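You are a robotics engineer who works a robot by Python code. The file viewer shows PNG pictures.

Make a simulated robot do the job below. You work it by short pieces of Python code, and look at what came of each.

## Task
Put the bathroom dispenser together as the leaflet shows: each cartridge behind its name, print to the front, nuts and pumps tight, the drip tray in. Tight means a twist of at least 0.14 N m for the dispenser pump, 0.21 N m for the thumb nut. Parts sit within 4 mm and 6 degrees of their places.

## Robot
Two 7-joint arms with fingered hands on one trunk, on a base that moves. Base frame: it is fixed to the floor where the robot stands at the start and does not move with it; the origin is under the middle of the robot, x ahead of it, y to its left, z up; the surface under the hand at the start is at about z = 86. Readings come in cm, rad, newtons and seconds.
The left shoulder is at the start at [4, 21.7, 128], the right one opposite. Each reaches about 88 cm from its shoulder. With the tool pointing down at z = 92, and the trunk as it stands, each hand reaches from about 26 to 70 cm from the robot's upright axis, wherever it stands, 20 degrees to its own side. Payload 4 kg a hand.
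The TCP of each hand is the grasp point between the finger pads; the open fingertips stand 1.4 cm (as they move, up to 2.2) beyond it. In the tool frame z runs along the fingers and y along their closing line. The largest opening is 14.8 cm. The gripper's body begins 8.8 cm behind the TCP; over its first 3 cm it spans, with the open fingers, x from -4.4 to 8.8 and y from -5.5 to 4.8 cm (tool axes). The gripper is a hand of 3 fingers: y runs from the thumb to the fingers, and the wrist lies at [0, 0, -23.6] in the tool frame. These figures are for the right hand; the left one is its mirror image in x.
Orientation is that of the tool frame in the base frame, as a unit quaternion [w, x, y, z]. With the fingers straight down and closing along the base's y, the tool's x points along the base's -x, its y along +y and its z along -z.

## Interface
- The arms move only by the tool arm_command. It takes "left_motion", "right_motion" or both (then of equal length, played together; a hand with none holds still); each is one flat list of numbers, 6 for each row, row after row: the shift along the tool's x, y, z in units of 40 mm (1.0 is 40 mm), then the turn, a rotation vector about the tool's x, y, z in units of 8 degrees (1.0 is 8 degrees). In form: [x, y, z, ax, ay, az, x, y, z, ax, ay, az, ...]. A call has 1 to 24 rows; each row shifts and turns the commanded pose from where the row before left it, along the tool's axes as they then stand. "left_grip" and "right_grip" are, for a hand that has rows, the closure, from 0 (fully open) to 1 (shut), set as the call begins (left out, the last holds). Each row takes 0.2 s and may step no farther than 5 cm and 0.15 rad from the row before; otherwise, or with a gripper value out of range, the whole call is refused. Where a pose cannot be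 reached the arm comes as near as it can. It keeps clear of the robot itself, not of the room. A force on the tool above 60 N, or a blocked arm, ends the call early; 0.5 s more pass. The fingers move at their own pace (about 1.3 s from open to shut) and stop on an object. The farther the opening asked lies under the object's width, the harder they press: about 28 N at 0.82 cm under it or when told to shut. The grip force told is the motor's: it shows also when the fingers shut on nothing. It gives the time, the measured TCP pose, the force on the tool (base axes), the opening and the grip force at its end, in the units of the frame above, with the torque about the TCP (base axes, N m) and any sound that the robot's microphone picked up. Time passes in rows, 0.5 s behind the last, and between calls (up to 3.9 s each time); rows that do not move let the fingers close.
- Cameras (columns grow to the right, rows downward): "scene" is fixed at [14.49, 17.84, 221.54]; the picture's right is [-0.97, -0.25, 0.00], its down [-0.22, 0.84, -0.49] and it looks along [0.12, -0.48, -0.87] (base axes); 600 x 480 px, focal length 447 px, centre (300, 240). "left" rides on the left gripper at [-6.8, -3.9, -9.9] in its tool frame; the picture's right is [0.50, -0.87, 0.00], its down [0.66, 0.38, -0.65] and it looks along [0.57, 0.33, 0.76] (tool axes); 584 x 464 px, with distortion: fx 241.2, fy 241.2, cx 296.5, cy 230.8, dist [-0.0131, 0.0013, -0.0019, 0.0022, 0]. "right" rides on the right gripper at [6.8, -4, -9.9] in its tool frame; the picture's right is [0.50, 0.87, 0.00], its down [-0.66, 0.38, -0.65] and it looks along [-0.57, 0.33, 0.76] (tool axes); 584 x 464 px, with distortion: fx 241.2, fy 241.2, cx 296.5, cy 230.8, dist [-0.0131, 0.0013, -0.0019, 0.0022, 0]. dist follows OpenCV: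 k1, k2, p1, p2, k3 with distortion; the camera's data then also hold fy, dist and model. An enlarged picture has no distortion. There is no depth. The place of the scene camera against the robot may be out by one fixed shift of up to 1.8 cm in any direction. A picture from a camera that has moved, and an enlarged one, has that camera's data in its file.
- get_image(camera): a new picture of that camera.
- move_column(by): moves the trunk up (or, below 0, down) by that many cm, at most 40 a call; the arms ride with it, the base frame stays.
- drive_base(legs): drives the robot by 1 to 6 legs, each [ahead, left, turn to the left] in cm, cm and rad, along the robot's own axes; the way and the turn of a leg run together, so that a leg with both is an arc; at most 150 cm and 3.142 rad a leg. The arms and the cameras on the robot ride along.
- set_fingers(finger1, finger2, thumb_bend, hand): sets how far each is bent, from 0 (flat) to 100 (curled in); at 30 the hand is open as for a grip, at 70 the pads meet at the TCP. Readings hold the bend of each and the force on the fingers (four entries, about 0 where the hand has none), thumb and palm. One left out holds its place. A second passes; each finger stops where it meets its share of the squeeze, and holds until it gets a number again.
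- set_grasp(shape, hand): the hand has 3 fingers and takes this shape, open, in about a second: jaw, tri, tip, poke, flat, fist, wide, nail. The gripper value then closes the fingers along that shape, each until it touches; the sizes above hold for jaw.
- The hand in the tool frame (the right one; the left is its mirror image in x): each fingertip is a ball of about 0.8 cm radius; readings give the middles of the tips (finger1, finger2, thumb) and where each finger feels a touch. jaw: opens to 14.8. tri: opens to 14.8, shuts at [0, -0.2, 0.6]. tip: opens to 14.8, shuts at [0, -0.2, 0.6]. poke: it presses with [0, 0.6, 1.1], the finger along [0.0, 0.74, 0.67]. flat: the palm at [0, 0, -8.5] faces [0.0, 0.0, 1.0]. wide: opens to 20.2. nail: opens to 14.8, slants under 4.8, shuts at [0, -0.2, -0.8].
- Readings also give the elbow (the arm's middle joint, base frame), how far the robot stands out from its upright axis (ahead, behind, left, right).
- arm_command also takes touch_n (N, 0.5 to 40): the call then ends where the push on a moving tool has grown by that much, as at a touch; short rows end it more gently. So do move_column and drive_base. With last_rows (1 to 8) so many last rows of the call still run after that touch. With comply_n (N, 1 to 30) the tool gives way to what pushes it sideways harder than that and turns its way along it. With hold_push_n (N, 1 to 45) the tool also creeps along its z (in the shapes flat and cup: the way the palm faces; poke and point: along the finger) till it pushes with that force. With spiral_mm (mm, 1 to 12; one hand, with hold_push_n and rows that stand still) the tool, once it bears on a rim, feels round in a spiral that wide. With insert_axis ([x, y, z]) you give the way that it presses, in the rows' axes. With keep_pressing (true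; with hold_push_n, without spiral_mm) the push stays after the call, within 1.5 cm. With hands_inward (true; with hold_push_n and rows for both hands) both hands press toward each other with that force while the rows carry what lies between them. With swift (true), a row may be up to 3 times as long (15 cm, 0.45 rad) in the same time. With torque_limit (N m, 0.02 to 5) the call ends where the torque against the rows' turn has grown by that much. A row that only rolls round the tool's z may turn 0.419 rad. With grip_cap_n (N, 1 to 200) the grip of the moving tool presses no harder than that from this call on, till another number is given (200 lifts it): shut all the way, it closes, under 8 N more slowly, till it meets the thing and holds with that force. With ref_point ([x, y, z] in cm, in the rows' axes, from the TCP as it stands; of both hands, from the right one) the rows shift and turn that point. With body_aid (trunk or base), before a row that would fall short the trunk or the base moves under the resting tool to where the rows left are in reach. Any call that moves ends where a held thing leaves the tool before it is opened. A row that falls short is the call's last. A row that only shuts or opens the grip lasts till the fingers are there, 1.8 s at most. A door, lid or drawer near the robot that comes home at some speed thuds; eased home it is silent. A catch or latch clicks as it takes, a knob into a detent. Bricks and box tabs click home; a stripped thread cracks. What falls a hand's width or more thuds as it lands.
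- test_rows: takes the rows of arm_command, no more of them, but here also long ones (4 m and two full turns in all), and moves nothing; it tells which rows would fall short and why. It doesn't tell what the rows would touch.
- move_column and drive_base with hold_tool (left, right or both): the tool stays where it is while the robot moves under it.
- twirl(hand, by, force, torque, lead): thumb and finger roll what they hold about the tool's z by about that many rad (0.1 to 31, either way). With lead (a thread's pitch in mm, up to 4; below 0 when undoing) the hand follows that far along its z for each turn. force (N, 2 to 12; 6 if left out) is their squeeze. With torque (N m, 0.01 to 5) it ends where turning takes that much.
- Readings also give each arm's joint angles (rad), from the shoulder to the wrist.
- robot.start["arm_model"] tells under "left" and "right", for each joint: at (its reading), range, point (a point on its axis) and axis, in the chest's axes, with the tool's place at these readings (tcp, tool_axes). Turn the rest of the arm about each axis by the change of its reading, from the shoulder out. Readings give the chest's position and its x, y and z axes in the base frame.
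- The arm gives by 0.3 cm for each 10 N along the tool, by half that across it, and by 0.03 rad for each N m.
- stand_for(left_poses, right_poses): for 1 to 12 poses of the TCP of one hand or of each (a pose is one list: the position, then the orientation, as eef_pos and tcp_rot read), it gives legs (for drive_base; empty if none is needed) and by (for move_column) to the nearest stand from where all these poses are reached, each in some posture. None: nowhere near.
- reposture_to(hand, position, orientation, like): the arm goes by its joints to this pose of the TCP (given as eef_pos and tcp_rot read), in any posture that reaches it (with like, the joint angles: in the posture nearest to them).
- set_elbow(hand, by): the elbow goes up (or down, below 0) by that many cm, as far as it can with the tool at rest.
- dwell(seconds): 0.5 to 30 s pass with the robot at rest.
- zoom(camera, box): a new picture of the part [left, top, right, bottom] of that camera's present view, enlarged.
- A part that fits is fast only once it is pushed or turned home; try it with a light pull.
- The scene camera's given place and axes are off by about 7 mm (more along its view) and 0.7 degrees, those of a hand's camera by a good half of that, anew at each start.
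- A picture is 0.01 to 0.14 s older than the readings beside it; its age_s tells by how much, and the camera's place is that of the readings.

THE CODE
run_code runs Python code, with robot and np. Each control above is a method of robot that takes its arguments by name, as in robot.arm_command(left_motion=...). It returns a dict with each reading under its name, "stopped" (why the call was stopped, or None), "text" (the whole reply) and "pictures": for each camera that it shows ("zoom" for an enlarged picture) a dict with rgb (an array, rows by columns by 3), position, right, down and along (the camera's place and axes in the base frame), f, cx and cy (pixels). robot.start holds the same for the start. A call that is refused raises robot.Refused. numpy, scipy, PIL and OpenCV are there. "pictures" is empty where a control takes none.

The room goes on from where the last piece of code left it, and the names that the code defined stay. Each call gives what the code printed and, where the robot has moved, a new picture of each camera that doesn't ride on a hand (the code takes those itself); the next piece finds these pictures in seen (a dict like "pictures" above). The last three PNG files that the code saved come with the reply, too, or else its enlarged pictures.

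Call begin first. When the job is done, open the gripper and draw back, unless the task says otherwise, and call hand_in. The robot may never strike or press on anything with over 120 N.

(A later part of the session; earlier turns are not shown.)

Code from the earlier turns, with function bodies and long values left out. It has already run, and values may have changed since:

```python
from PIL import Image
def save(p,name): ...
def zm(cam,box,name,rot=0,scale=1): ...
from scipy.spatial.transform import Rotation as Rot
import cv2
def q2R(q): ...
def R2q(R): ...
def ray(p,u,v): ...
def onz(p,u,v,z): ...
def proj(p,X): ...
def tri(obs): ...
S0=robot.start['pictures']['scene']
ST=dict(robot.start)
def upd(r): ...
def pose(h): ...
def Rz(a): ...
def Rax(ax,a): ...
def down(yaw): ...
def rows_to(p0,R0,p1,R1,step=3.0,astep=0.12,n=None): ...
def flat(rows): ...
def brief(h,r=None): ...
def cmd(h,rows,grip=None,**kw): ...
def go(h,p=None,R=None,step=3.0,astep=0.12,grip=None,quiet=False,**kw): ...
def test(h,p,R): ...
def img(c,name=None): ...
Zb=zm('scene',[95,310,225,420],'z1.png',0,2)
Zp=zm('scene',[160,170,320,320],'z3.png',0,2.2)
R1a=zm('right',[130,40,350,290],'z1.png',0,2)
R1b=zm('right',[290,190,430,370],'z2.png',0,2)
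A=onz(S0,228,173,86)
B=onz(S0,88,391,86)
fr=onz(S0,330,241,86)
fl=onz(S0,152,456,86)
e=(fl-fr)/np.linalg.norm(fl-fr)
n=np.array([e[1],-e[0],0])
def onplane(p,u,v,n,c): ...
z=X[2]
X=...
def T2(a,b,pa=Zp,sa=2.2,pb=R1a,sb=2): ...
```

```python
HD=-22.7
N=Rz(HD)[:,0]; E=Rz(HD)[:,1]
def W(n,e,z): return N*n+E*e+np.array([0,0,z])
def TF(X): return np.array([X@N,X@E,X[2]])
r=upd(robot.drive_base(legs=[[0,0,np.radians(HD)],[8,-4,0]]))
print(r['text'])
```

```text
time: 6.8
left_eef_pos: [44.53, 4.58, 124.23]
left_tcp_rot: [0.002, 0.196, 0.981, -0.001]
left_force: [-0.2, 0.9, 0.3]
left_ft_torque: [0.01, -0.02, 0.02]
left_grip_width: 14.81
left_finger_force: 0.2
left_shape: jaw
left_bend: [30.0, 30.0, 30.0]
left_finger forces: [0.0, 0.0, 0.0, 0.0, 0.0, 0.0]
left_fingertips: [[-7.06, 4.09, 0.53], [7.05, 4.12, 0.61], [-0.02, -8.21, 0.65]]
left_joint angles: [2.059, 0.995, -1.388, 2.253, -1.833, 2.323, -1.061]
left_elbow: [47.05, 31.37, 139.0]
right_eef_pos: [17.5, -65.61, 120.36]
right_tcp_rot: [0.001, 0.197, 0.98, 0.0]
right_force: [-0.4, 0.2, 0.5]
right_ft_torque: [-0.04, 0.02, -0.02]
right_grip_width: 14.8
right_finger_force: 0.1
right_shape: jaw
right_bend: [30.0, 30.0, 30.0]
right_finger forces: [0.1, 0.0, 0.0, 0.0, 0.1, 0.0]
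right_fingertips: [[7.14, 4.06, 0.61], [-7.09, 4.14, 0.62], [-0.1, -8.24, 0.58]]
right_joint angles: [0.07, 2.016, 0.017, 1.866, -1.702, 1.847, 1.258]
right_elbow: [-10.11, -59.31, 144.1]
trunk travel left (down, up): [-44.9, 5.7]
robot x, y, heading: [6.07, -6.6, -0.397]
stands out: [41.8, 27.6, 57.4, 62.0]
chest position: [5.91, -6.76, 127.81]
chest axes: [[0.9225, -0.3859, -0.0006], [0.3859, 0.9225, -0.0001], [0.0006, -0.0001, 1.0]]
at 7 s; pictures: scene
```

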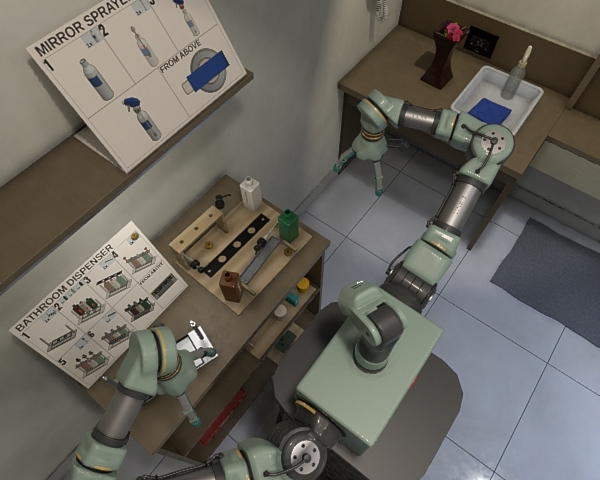

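```python
VIEWS={}
def snap(c,key,show=True):
    r=robot.get_image(camera=c); p=dict(r['pictures'][c]); p['cam']=c
    if c!='scene': p['tcp']=pose(c)
    VIEWS[key]=p
    if show: save(p,key+'.png')
    return p
def zsnap(c,box,key,scale=2,show=True):
    r=robot.zoom(camera=c,box=[int(b) for b in box]); p=dict(r['pictures']['zoom']); p['cam']=c
    if c!='scene': p['tcp']=pose(c)
    im=Image.fromarray(np.asarray(p['rgb']).astype(np.uint8))
    if scale!=1:
        im=im.resize((int(im.width*scale),int(im.height*scale)),Image.BICUBIC)
        p['rgb']=np.array(im); p['f']*=scale; p['cx']=p['cx']*scale; p['cy']=p['cy']*scale
    VIEWS[key]=p
    if show: im.save(key+'.png')
    return p
def dn(yaw): return down(HD+yaw)
go('right',W(52,-38,119),dn(0)); snap('right','a1')
go('right',W(56,-26,119),dn(-30)); snap('right','a2')
go('right',W(58,-14,119),dn(-70)); snap('right','a3')
print(ST['text'])
```

```text
right p [ 33.5  -55.08 118.95] z [-0.  0. -1.] y [0.39 0.92 0.  ] F [0.2, 0.4, 0.7] T [-0.02, 0.0, 0.02] w 14.8 gf 0.1 stop None
   err [ 0.19  0.04 -0.05] deg 0.17
right p [ 41.48 -45.59 118.88] z [ 0.  0. -1.] y [0.8  0.61 0.  ] F [0.2, -0.3, -0.3] T [0.03, -0.01, 0.01] w 14.8 gf 0.0 stop None
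   err [-0.15  0.01 -0.12] deg 0.12
right p [ 44.78 -40.11 119.05] z [ 0. -0. -1.] y [0.96 0.28 0.  ] F [0.3, -0.3, 0.6] T [-0.01, 0.01, -0.01] w 14.8 gf 0.0 stop None
   err [-3.32 -4.81  0.05] deg 19.12
time: 12.8
left_eef_pos: [44.71, 4.56, 124.09]
left_tcp_rot: [0.001, 0.196, 0.981, -0.001]
left_force: [-0.4, 0.7, -0.4]
left_ft_torque: [0.03, -0.02, 0.0]
left_grip_width: 14.81
left_finger_force: 0.0
left_shape: jaw
left_bend: [30.0, 30.0, 30.0]
left_finger forces: [0.0, 0.0, 0.0, 0.0, 0.0, 0.0]
left_fingertips: [[-7.06, 4.09, 0.53], [7.05, 4.12, 0.61], [-0.02, -8.21, 0.65]]
left_joint angles: [2.063, 0.995, -1.384, 2.255, -1.827, 2.328, -1.059]
left_elbow: [46.7, 31.33, 138.87]
right_eef_pos: [44.78, -40.11, 119.05]
right_tcp_rot: [0.002, 0.599, 0.801, 0.0]
right_force: [0.3, -0.3, 0.6]
right_ft_torque: [-0.01, 0.01, -0.01]
right_grip_width: 14.8
right_finger_force: 0.0
right_shape: jaw
right_bend: [30.0, 30.0, 30.0]
right_finger forces: [0.0, 0.1, 0.0, 0.0, 0.0, 0.0]
right_fingertips: [[7.14, 4.06, 0.61], [-7.09, 4.14, 0.62], [-0.1, -8.24, 0.58]]
right_joint angles: [-1.145, 2.555, 1.421, 1.712, -1.859, 1.963, 2.925]
right_elbow: [21.17, -56.22, 140.61]
right hand out of reach, approached as far as the arm can: row 4 (row 4: joint 1, 2 at its end (1 is at the shoulder); short by 1.9 cm and 0.105 rad)
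right joints allow a turn about the tool's z of: [0.0, -5.934]
trunk travel left (down, up): [-44.9, 5.7]
robot x, y, heading: [6.09, -6.61, -0.397]
stands out: [57.7, 27.6, 57.5, 46.2]
chest position: [6.18, -6.82, 127.69]
chest axes: [[0.9225, -0.386, -0.0037], [0.386, 0.9225, -0.0005], [0.0036, -0.0009, 1.0]]
at 13 s; pictures: scene, a1.png, a2.png, a3.png
```

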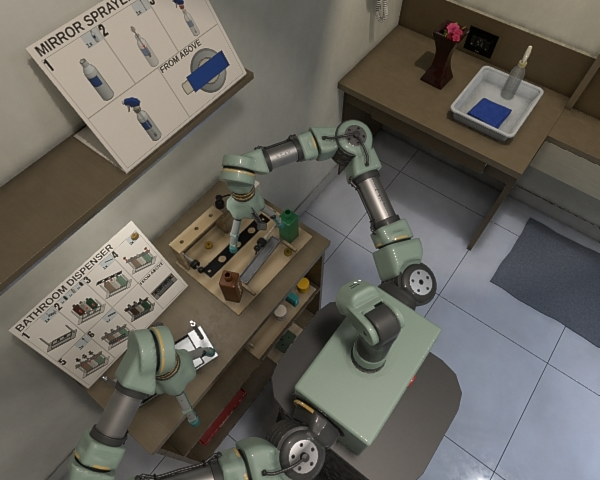

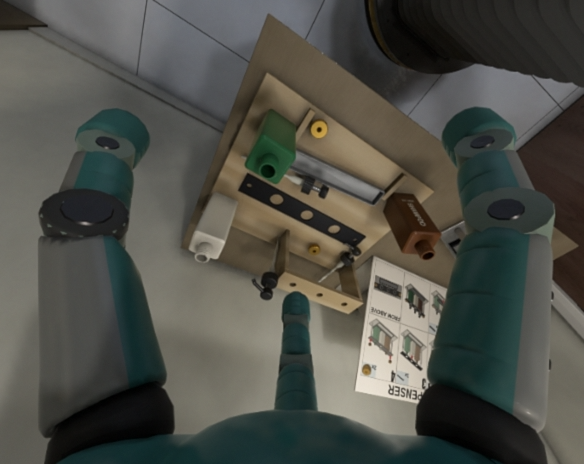

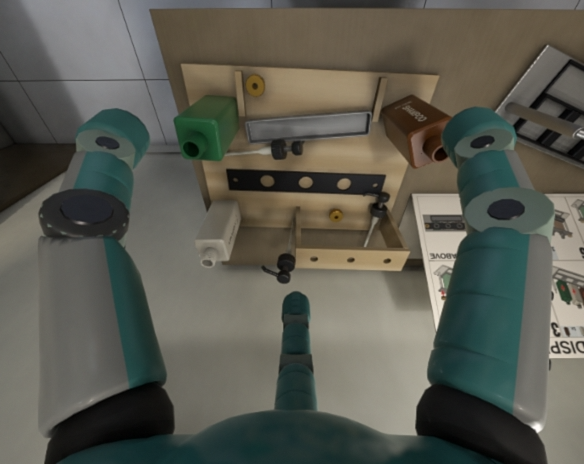

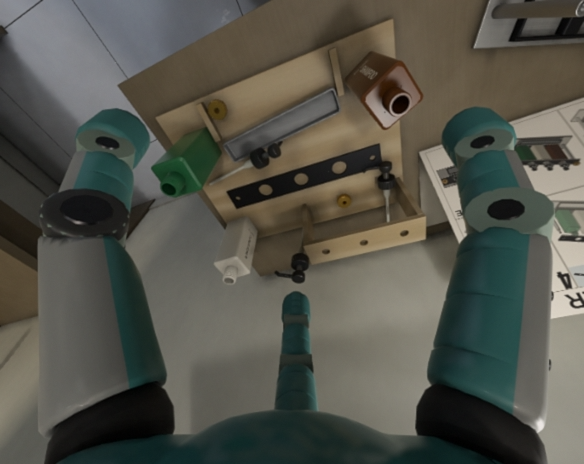

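```python
zsnap('right',[250,185,350,295],'b1')
zsnap('right',[330,135,440,245],'b2')
zsnap('right',[180,90,350,210],'b3')
```

```text
at 13 s; pictures: b1.png, b2.png, b3.png
```

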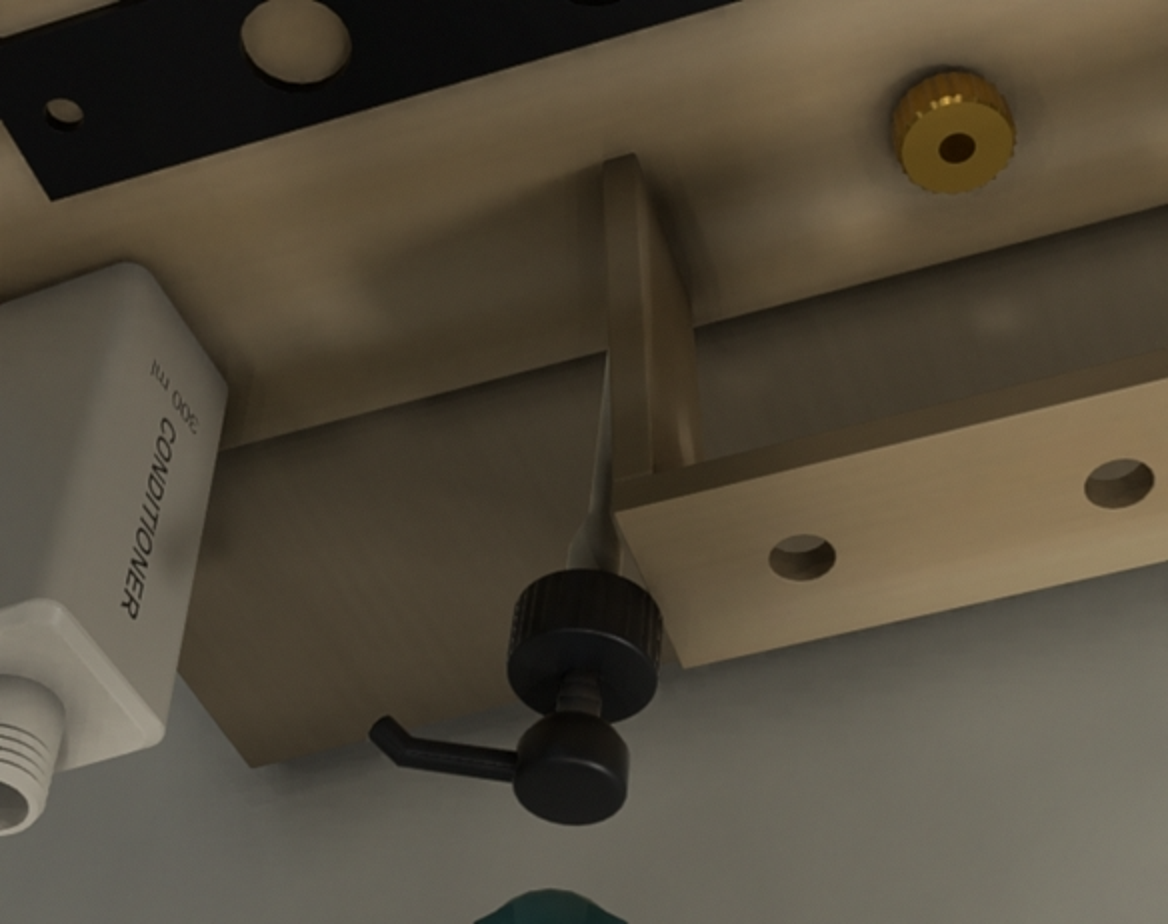

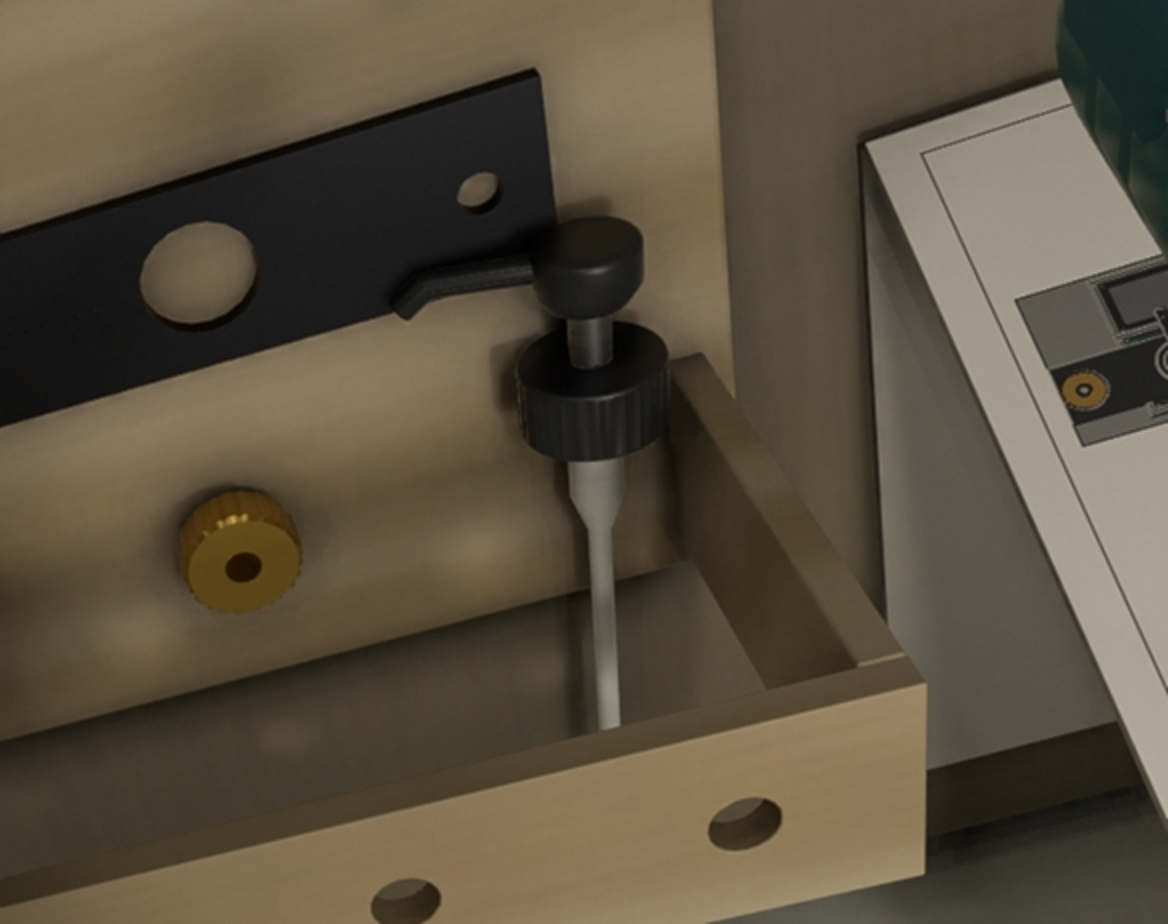

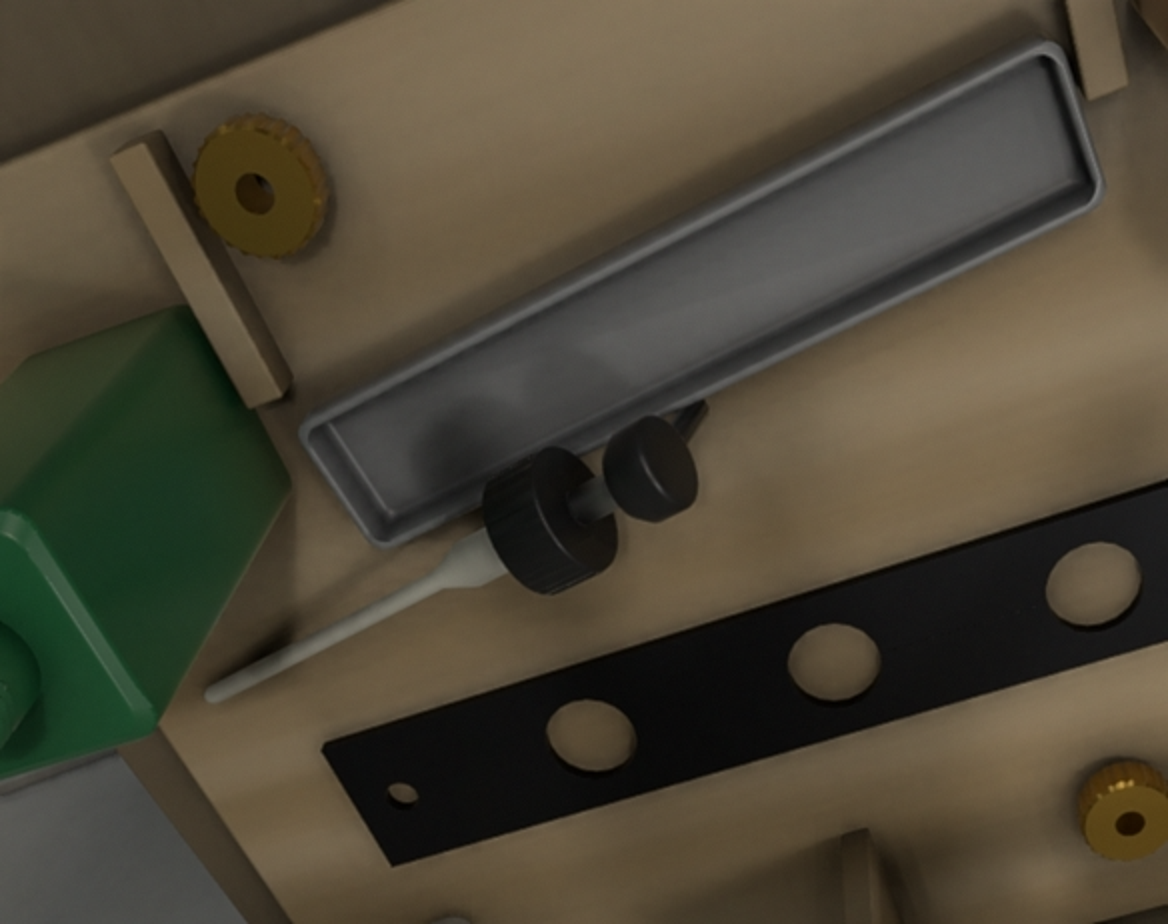

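```python
def projN(p,X):
    d=np.asarray(X,float)-p['position']; z=d@p['along']; x=d@p['right']/z; y=d@p['down']/z
    if p.get('dist') is not None:
        k1,k2,p1,p2,k3=p['dist']; r2=x*x+y*y; k=1+k1*r2+k2*r2*r2
        x,y=x*k+2*p1*x*y+p2*(r2+2*x*x), y*k+p1*(r2+2*y*y)+2*p2*x*y
    return np.stack([p['cx']+p['f']*x,p['cy']+p['f']*y],-1),z
def rect(p,z,n0,n1,e0,e1,res=0.05):
    # rows: n decreasing; cols: e decreasing (view as the robot sees it from above)
    ns=np.arange(n1,n0,-res); es=np.arange(e1,e0,-res)
    X=ns[:,None,None]*N+es[None,:,None]*E+np.array([0,0,z])
    uv,d=projN(p,X); uv[d<0]=-100
    return cv2.remap(np.asarray(p['rgb']).astype(np.uint8),(uv[...,0]-0.5).astype(np.float32),(uv[...,1]-0.5).astype(np.float32),cv2.INTER_LINEAR)
V=VIEWS
def TT(*a):
    X,er=tri([(V[k],u,v) for k,u,v in a]); return TF(X),np.round(er,2)
V['R1a']=R1a
print(TT(('b3',402,793),('a2',236,181),('R1a',201,192)))
print(TT(('b3',591,735),('a2',268,181),('a1',276.5,199.5),('R1a',248.5,239.5)))
print(TT(('b3',834,662),('a2',305.5,183),('a1',306.5,215),('R1a',297.5,289.5)))
print(TT(('b3',1093,584),('a2',343.5,184),('a1',332.5,228.5),('R1a',339.5,331.5)))
print(TT(('b2',478,189),('R1a',369.5,362.5)))
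print(TT(('b3',255,194),('R1a',362.5,139.5),('a1',319,129)))
print(TT(('b3',1130,824),('R1a',292,360.5)))
print(TT(('b1',802,557),('R1a',228.5,406.5)))
```

```text
(array([ 70.57, -37.61,  87.68]), array([0.09, 0.19, 0.11]))
(array([ 70.88, -31.55,  87.46]), array([0.11, 0.17, 0.14, 0.06]))
(array([ 71.18, -24.19,  87.58]), array([0.1 , 0.08, 0.12, 0.09]))
(array([ 71.65, -16.78,  87.26]), array([0.12, 0.08, 0.28, 0.23]))
(array([ 71.46, -10.8 ,  87.98]), array([0.06, 0.06]))
(array([ 54.71, -32.09,  88.83]), array([0.01, 0.08, 0.07]))
(array([ 78.29, -17.71,  89.12]), array([0.01, 0.01]))
(array([ 79.33, -22.85,  99.89]), array([0.05, 0.05]))
at 13 s; pictures: none, as the robot has not moved
```

```python
def zat(c,X,half,key,scale=2,show=True):
    p=snap(c,'_tmp',False); u,v=proj(p,X)
    Wd,Hd=(600,480) if c=='scene' else (584,464)
    hw=half; hh=half*Hd/Wd
    u=min(max(u,hw),Wd-hw); v=min(max(v,hh),Hd-hh)
    return zsnap(c,[u-hw,v-hh,u+hw,v+hh],key,scale,show)
PC=W(71.2,-24.2,87.5)
poses=[((55,-25,114),-30,None),((60,-36,114),10,None),((62,-42,114),50,None),((62,-40,114),85,None),
       ((57,-38,115),30,(E,-20)),((56,-28,114),-20,(E,-20)),((56,-30,114),-10,(N,-20)),((56,-24,114),-10,(N,20))]
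for i,(P,yaw,t) in enumerate(poses):
    R=dn(yaw)
    if t: R=Rax(*t)@R
    r=go('right',W(*P),R,quiet=True)
    print(i,TF(pose('right')[0]),TF(np.array(ST['right_elbow'])),r['stopped'],'out of reach' in r['text'])
    zat('right',PC,130,'c%d'%i,2,False)
def sheet(keys,name,w=584,cols=3):
    ims=[Image.fromarray(np.asarray(V[k]['rgb']).astype(np.uint8)) for k in keys]
    h=int(w*ims[0].height/ims[0].width)
    S=Image.new('RGB',(w*cols,h*((len(ims)+cols-1)//cols)))
    for i,im in enumerate(ims): S.paste(im.resize((w,h)),((i%cols)*w,(i//cols)*h))
    S.save(name)
sheet(['c%d'%i for i in range(8)],'s.png',400,4)
```

```text
0 [ 55.2  -25.11 114.05] [ 38.04 -47.93 140.45] None False
1 [ 60.02 -35.89 114.08] [ 35.81 -49.77 141.82] None False
2 [ 61.99 -42.05 113.89] [ 35.03 -50.74 141.01] None False
3 [ 61.96 -40.14 113.99] [ 35.4  -49.78 141.74] None False
4 [ 57.04 -37.96 115.04] [ 27.57 -56.33 140.3 ] None False
5 [ 55.87 -27.92 114.07] [ 33.38 -51.32 141.9 ] None False
6 [ 56.07 -29.9  113.93] [ 39.77 -43.77 143.56] None False
7 [ 55.84 -24.06 113.8 ] [ 35.47 -51.29 139.07] None False
at 28 s; pictures: scene, s.png
```

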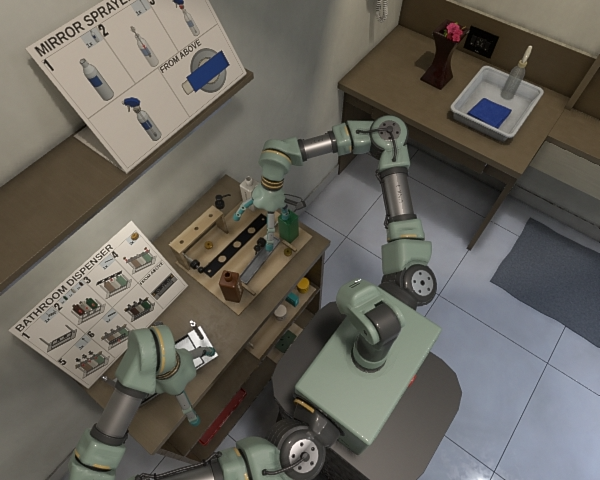

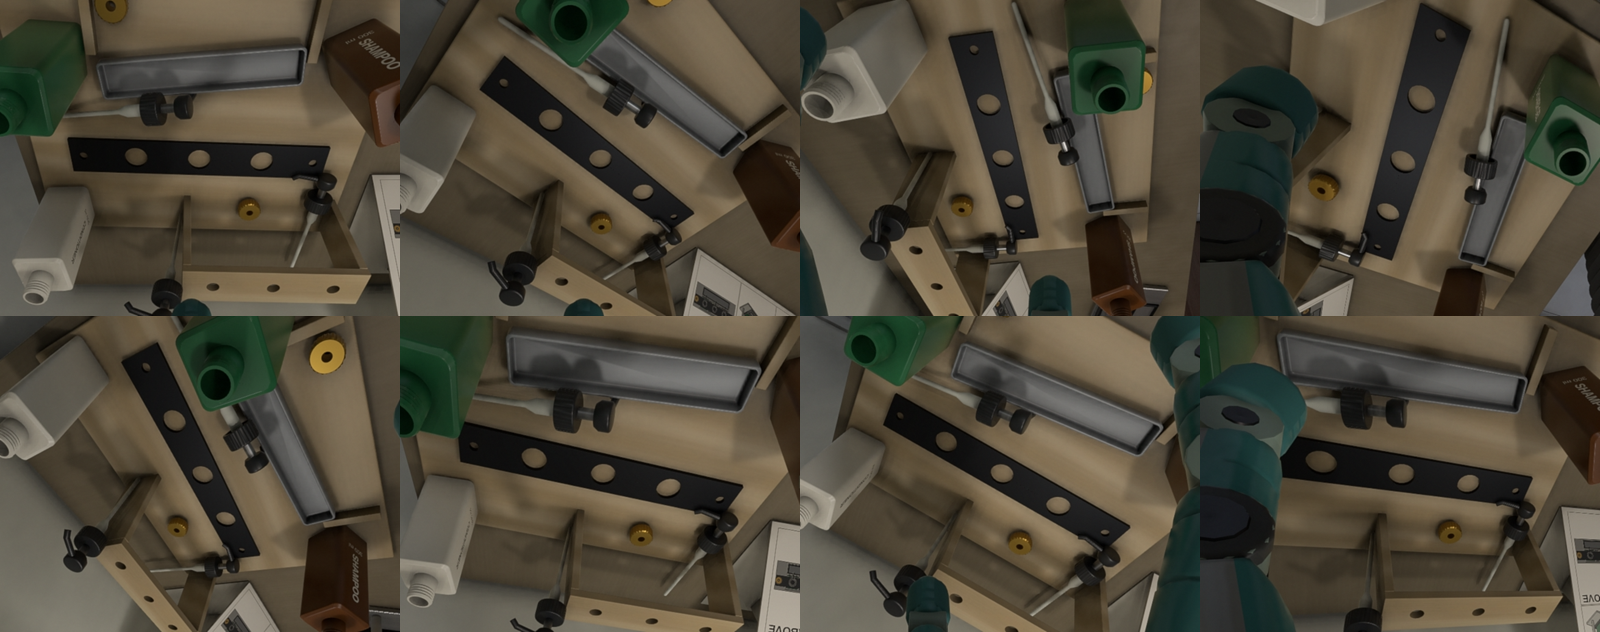

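```python
from scipy.optimize import least_squares
def blob(p,P,rad,bright,res=0.02):
    m=rad+0.55
    im=rect(p,P[2],P[0]-m,P[0]+m,P[1]-m,P[1]+m,res)
    g=cv2.GaussianBlur(im[...,0].astype(np.float32),(0,0),1.5)
    if g.max()<5: return None
    th,bw=cv2.threshold(g.astype(np.uint8),0,255,cv2.THRESH_OTSU)
    if not bright: bw=255-bw
    nl,lab,st,ce=cv2.connectedComponentsWithStats(bw)
    best=None
    for i in range(1,nl):
        x,y,w,h,a=st[i]
        if x==0 or y==0 or x+w>=bw.shape[1] or y+h>=bw.shape[0]: continue
        ar=a*res*res/(np.pi*rad*rad)
        if 0.45<ar<1.4 and (best is None or a>st[best][4]): best=i
    if best is None: return None
    c=ce[best]; X=W(P[0]+m-c[1]*res,P[1]+m-c[0]*res,P[2])
    return proj(p,X),st[best][4]*res*res
FE={'h1':([70.6,-37.6,87.5],0.45,1),'h2':([70.88,-31.5,87.5],1.35,1),'h3':([71.18,-24.2,87.5],1.35,1),'h4':([71.5,-16.9,87.5],1.35,1),'h5':([71.7,-10.8,87.5],0.45,1),
    'n1':([54.71,-32.09,88.83],0.38,0),'n2':([78.29,-17.71,89.0],0.38,0),'r1':([79.33,-22.85,99.89],0.55,0),'r2':([79.45,-16.85,99.89],0.55,0)}
OBS=[]
for k in ['c%d'%i for i in range(8)]+['b1','b2','b3','R1a']:
    s=k+': '
    for f,(P,rad,br) in FE.items():
        b=blob(V[k],np.array(P),rad,br)
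        if b is not None: OBS.append((k,f,b[0])); s+='%s(%.2f) '%(f,np.sqrt(b[1]/np.pi))
    print(s)
CAL={'right':np.zeros(6),'left':np.zeros(6),'scene':np.zeros(6)}
def corr(p,c=None):
    if c is None: c=CAL[p.get('cam','right')]
    Rc=np.stack([p['right'],p['down'],p['along']],1)
    u,s,vt=np.linalg.svd(Rc); Rc=u@vt
    q=dict(p); q['position']=p['position']+Rc@c[:3]; R2=Rc@Rot.from_rotvec(np.radians(c[3:])).as_matrix()
    q['right'],q['down'],q['along']=R2.T
    return q
def BA(OBS,FE0,cams=('right',),pn=(0.04,0.08),verbose=True):
    fs=sorted({o[1] for o in OBS}); ks=sorted({o[0] for o in OBS})
    x0=np.concatenate([np.concatenate([CAL[c] for c in cams])]+[FE0[f] for f in fs]+[np.zeros(6*len(ks))])
    nc=6*len(cams)
    def unpack(x): return {c:x[6*i:6*i+6] for i,c in enumerate(cams)},{f:x[nc+3*i:nc+3*i+3] for i,f in enumerate(fs)},{k:x[nc+3*len(fs)+6*i:nc+3*len(fs)+6*i+6] for i,k in enumerate(ks)}
    def res(x):
        C,P,D=unpack(x); out=[]
        pv={k:corr(V[k],C.get(V[k].get('cam','right'),CAL[V[k].get('cam','right')])+D[k]) for k in ks}
        for k,f,uv in OBS:
            X=W(*P[f]); d=np.linalg.norm(X-pv[k]['position'])
            out+=list((proj(pv[k],X)-uv)/pv[k]['f']*d/0.025)
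        for k in ks:
            s=100 if V[k].get('cam')=='scene' else 1
            out+=list(s*D[k][:3]/pn[0])+list(s*D[k][3:]/pn[1])
        for c in cams: out+=list(C[c][:3]/(1.0 if c=='scene' else 0.4))+list(C[c][3:]/0.5)
        return np.array(out)
    s=least_squares(res,x0,loss='soft_l1',f_scale=2)
    C,P,D=unpack(s.x)
    if verbose:
        cov=np.linalg.inv(s.jac.T@s.jac); sd=np.sqrt(np.diag(cov))
        for i,c in enumerate(cams): print(c,C[c],'sd',sd[6*i:6*i+6])
        for f in fs: print(f,P[f])
        for k in ks: print(k,D[k])
        r=s.fun[:2*len(OBS)].reshape(-1,2)*0.025; print('rms',np.sqrt((r**2).mean()),[(OBS[i][:2],r[i]) for i in np.argsort(-np.abs(r).max(1))[:4]])
    return C,P,D
C,P,D=BA(OBS,{f:np.array(v[0]) for f,v in FE.items()})
```

```text
c0: h1(0.38) h2(1.22) h3(1.22) h4(1.21) h5(0.37) n2(0.42) 
c1: h1(0.40) h2(1.21) h3(1.20) h4(1.19) h5(0.34) n2(0.42) 
c2: h1(0.37) h2(1.19) h3(1.18) h4(1.18) h5(0.32) n2(0.42) 
c3: h1(0.38) h2(1.19) h3(1.18) h4(1.18) h5(0.32) n2(0.43) 
c4: h1(0.38) h2(1.19) h3(1.18) h4(1.17) h5(0.32) n1(0.43) n2(0.41) 
c5: h1(0.35) h2(1.20) h3(1.19) h4(1.18) h5(0.34) n2(0.42) 
c6: h1(0.38) h2(1.22) h3(1.22) h4(1.21) h5(0.36) n2(0.42) 
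c7: h2(1.21) h3(1.21) h4(1.20) h5(0.36) n2(0.42) 
b1: h1(0.37) h2(1.20) n2(0.43) 
b2: h4(1.22) h5(0.38) n2(0.43) 
b3: h1(0.37) h2(1.21) h3(1.22) h4(1.22) n1(0.43) n2(0.43) 
R1a: h1(0.39) h2(1.23) h3(1.22) h4(1.21) h5(0.37) n1(0.42) n2(0.41) 
right [-0.03  0.01  0.36  0.36  0.04  0.18] sd [0.07 0.11 0.12 0.1  0.12 0.14]
h1 [ 70.52 -37.73  87.03]
h2 [ 70.76 -31.62  87.07]
h3 [ 71.07 -24.23  87.11]
h4 [ 71.37 -16.83  87.16]
h5 [ 71.65 -10.74  87.18]
n1 [ 54.64 -32.02  88.59]
n2 [ 78.34 -17.73  88.61]
R1a [-0.01 -0.01 -0.01  0.04 -0.05 -0.  ]
b1 [-0.01 -0.   -0.01  0.02 -0.05  0.04]
b2 [-0.01  0.   -0.    0.   -0.04  0.02]
b3 [-0.01 -0.   -0.01  0.01 -0.05  0.03]
c0 [ 0.05 -0.02 -0.01  0.07  0.18  0.12]
c1 [ 0.03 -0.02 -0.01  0.07  0.08  0.03]
c2 [-0.01  0.02  0.   -0.07 -0.05 -0.  ]
c3 [ 0.01 -0.02 -0.    0.04  0.01  0.05]
c4 [-0.02  0.01 -0.02 -0.07  0.02 -0.06]
c5 [-0.04  0.02  0.01 -0.06 -0.05 -0.17]
c6 [ 0.03  0.02  0.05 -0.04  0.06 -0.05]
c7 [ 0.    0.01  0.02  0.    0.01 -0.04]
rms 0.008784117070075505 [(('c6', 'h1'), array([0.02, 0.03])), (('c5', 'h2'), array([-0.03, -0.  ])), (('c4', 'h1'), array([-0.02, -0.02])), (('c5', 'h1'), array([0.01, 0.02]))]
at 28 s; pictures: none, as the robot has not moved
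```

```python
CAL['right']=C['right'].copy(); FE0={f:P[f].copy() for f in P}
def yawof(R): 
    return (np.degrees(np.arctan2(-R[0,1],R[1,1]))-HD)
def turn_to(h,p,yaw0,yaw1,step=3.0):
    # turn about the vertical, in parts, so that the way round is the one that I choose
    p0,_=pose(h); n=max(1,int(np.ceil(abs(yaw1-yaw0)/120)))
    for i in range(1,n+1):
        r=go(h,p0+(np.array(p)-p0)*i/n,dn(yaw0+(yaw1-yaw0)*i/n),step=step,astep=0.145,quiet=i<n)
        if r['stopped'] or 'out of reach' in r['text']: print(r['text']); break
    return r
go('right',W(50,-30,116),dn(0),quiet=True)
turn_to('left',W(46,26,116),0,190)
go('left',W(48,26,106),dn(190))
snap('left','l0')
print(ST['text'])
```

```text
left p [ 52.5    6.28 116.07] z [ 0.  0. -1.] y [-0.21 -0.98 -0.  ] F [-0.2, -0.1, 0.1] T [-0.01, -0.04, 0.0] w 14.81 gf 0.0 stop None
   err [0.03 0.05 0.07] deg 0.39
left p [ 54.37   5.47 105.85] z [-0. -0. -1.] y [-0.22 -0.97  0.  ] F [-0.1, 0.3, -0.8] T [0.0, -0.02, 0.01] w 14.81 gf 0.1 stop None
   err [ 0.05  0.01 -0.15] deg 0.29
time: 37.3
left_eef_pos: [54.37, 5.47, 105.85]
left_tcp_rot: [0.001, 0.994, -0.113, 0.0]
left_force: [-0.1, 0.3, -0.8]
left_ft_torque: [0.0, -0.02, 0.01]
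left_grip_width: 14.81
left_finger_force: 0.1
left_shape: jaw
left_bend: [30.0, 30.0, 30.0]
left_finger forces: [0.0, 0.0, 0.1, 0.1, 0.0, 0.0]
left_fingertips: [[-7.06, 4.09, 0.53], [7.05, 4.12, 0.61], [-0.02, -8.21, 0.65]]
left_joint angles: [1.3, 1.058, -1.15, 2.15, -2.391, 2.248, 1.998]
left_elbow: [47.97, 32.09, 123.57]
right_eef_pos: [34.64, -47.05, 116.22]
right_tcp_rot: [0.001, 0.198, 0.98, 0.002]
right_force: [0.1, 0.6, -0.6]
right_ft_torque: [-0.01, -0.02, 0.0]
right_grip_width: 14.8
right_finger_force: 0.1
right_shape: jaw
right_bend: [30.0, 30.0, 30.0]
right_finger forces: [0.0, 0.0, 0.0, 0.0, 0.1, 0.1]
right_fingertips: [[7.14, 4.06, 0.61], [-7.09, 4.14, 0.62], [-0.1, -8.24, 0.58]]
right_joint angles: [-0.773, 2.318, 0.883, 2.025, -1.585, 1.567, 2.068]
right_elbow: [9.84, -59.32, 145.56]
left joints allow a turn about the tool's z of: [5.236, -1.396]
trunk travel left (down, up): [-44.9, 5.7]
robot x, y, heading: [6.09, -6.61, -0.397]
stands out: [50.6, 27.6, 59.5, 54.7]
chest position: [6.16, -6.82, 127.77]
chest axes: [[0.9225, -0.3859, -0.004], [0.3859, 0.9226, -0.0003], [0.0038, -0.0013, 1.0]]
at 37 s; pictures: scene, l0.png
```

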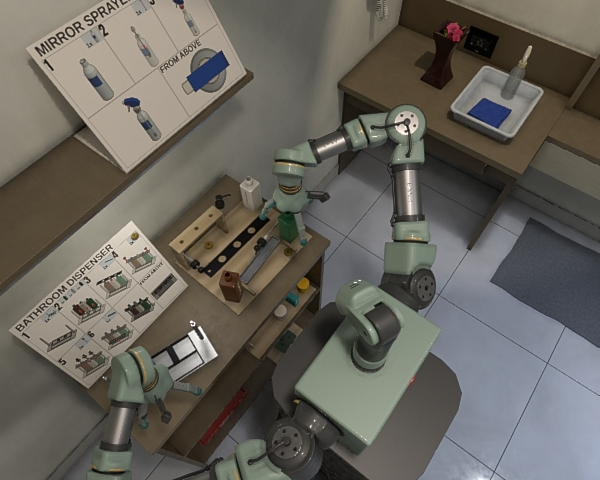

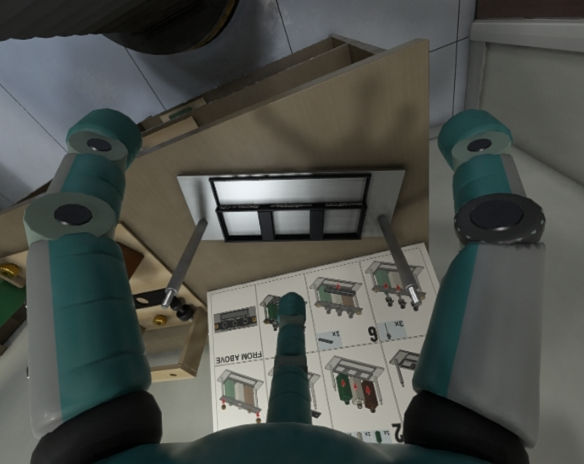

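```python
zsnap('left',[155,140,435,320],'l1')
p=zsnap('left',[205,170,380,250],'l2',2.5,False)
Image.fromarray(p['rgb']).rotate(180).crop((0,250,1460,850)).save('l2r.png')
```

```text
at 37 s; pictures: l1.png, l2r.png
```

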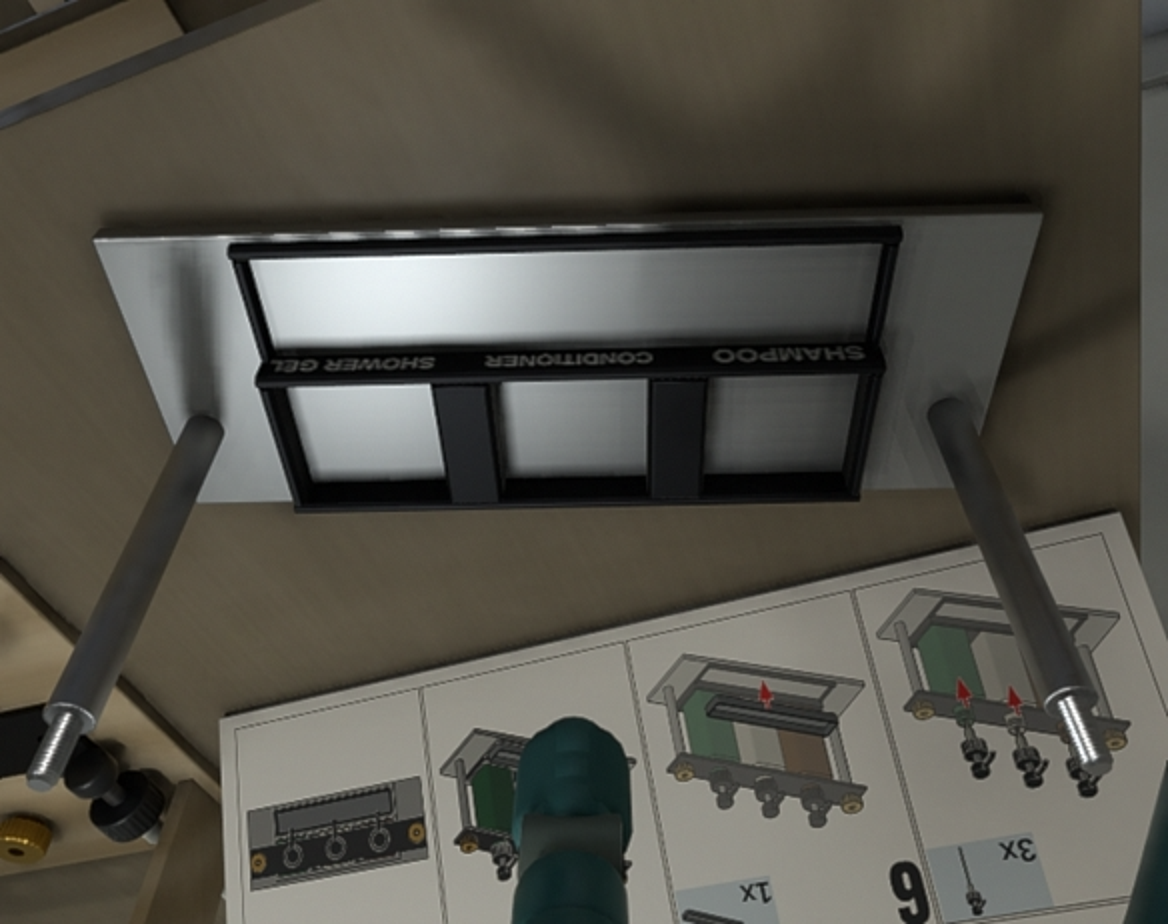

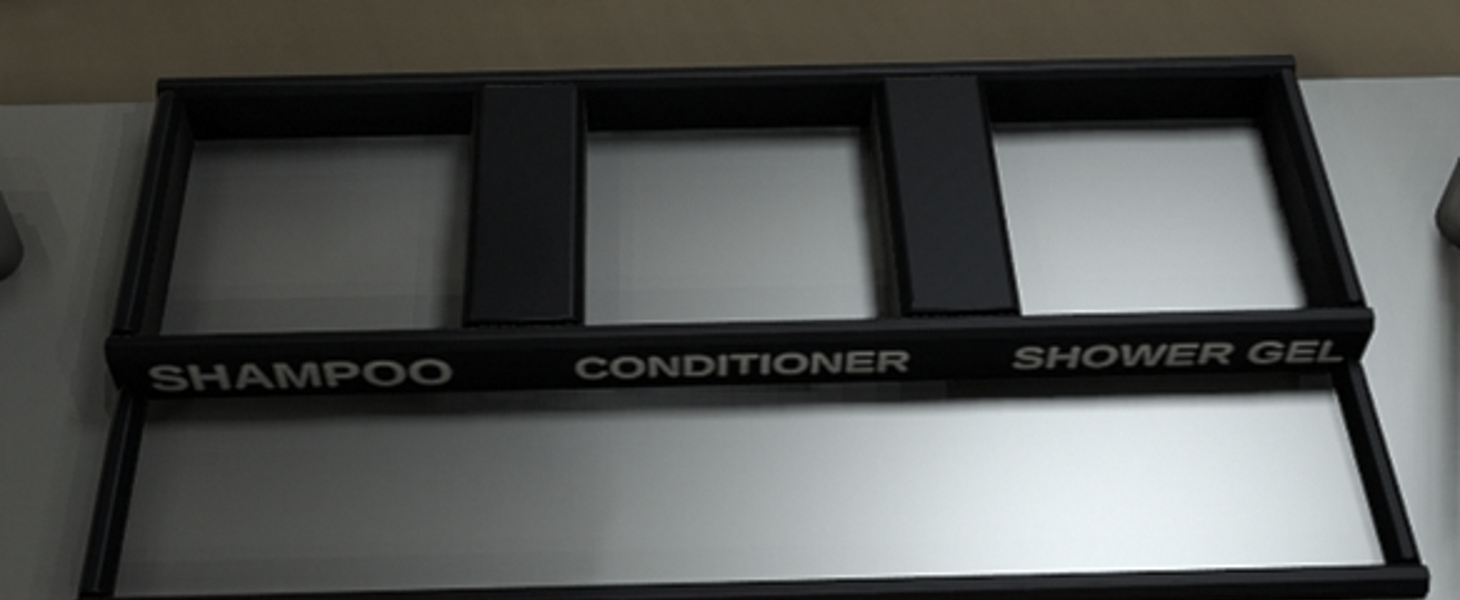

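```python
SC=W(60,20,91)
go('left',W(50,22,112),dn(190),quiet=True)
for i,(Pp,y0,y1,t) in enumerate([((52,14,112),190,235,None),((55,30,112),235,140,None),((62,33,112),140,90,None),((54,26,112),90,170,(E,-20))]):
    turn_to('left',W(*Pp),y0,y1)
    if t: go('left',None,Rax(*t)@dn(y1))
    zat('left',SC,150,'d%d'%i,2,i<3)
```

```text
left p [ 53.2   -7.18 111.9 ] z [-0. -0. -1.] y [ 0.53 -0.85  0.  ] F [0.4, -0.2, 0.3] T [-0.04, 0.0, -0.02] w 14.81 gf 0.0 stop None
   err [-0.17 -0.03 -0.1 ] deg 0.36
left p [ 62.26   6.59 112.21] z [ 0.  0. -1.] y [-0.89 -0.46 -0.  ] F [0.0, -0.4, 0.4] T [-0.03, 0.01, 0.0] w 14.81 gf 0.1 stop None
   err [-0.06  0.14  0.21] deg 0.18
left p [ 69.9    6.26 111.81] z [ 0.  0. -1.] y [-0.92  0.39 -0.  ] F [-0.6, -0.5, 1.1] T [-0.02, 0.04, 0.0] w 14.81 gf 0.1 stop None
   err [-0.03 -0.26 -0.19] deg 0.29
left p [ 59.95   3.15 112.24] z [ 0.  0. -1.] y [-0.54 -0.84 -0.  ] F [-0.1, 0.6, -0.5] T [0.01, -0.01, 0.01] w 14.81 gf 0.0 stop None
   err [0.1  0.   0.24] deg 0.31
left p [ 59.9    3.14 112.07] z [ 0.31 -0.14 -0.94] y [-0.53 -0.85 -0.05] F [-0.2, 0.6, -0.1] T [-0.01, 0.02, 0.0] w 14.81 gf 0.0 stop None
   err [-0.05 -0.01 -0.17] deg 0.53
at 50 s; pictures: scene, d0.png, d1.png, d2.png
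```

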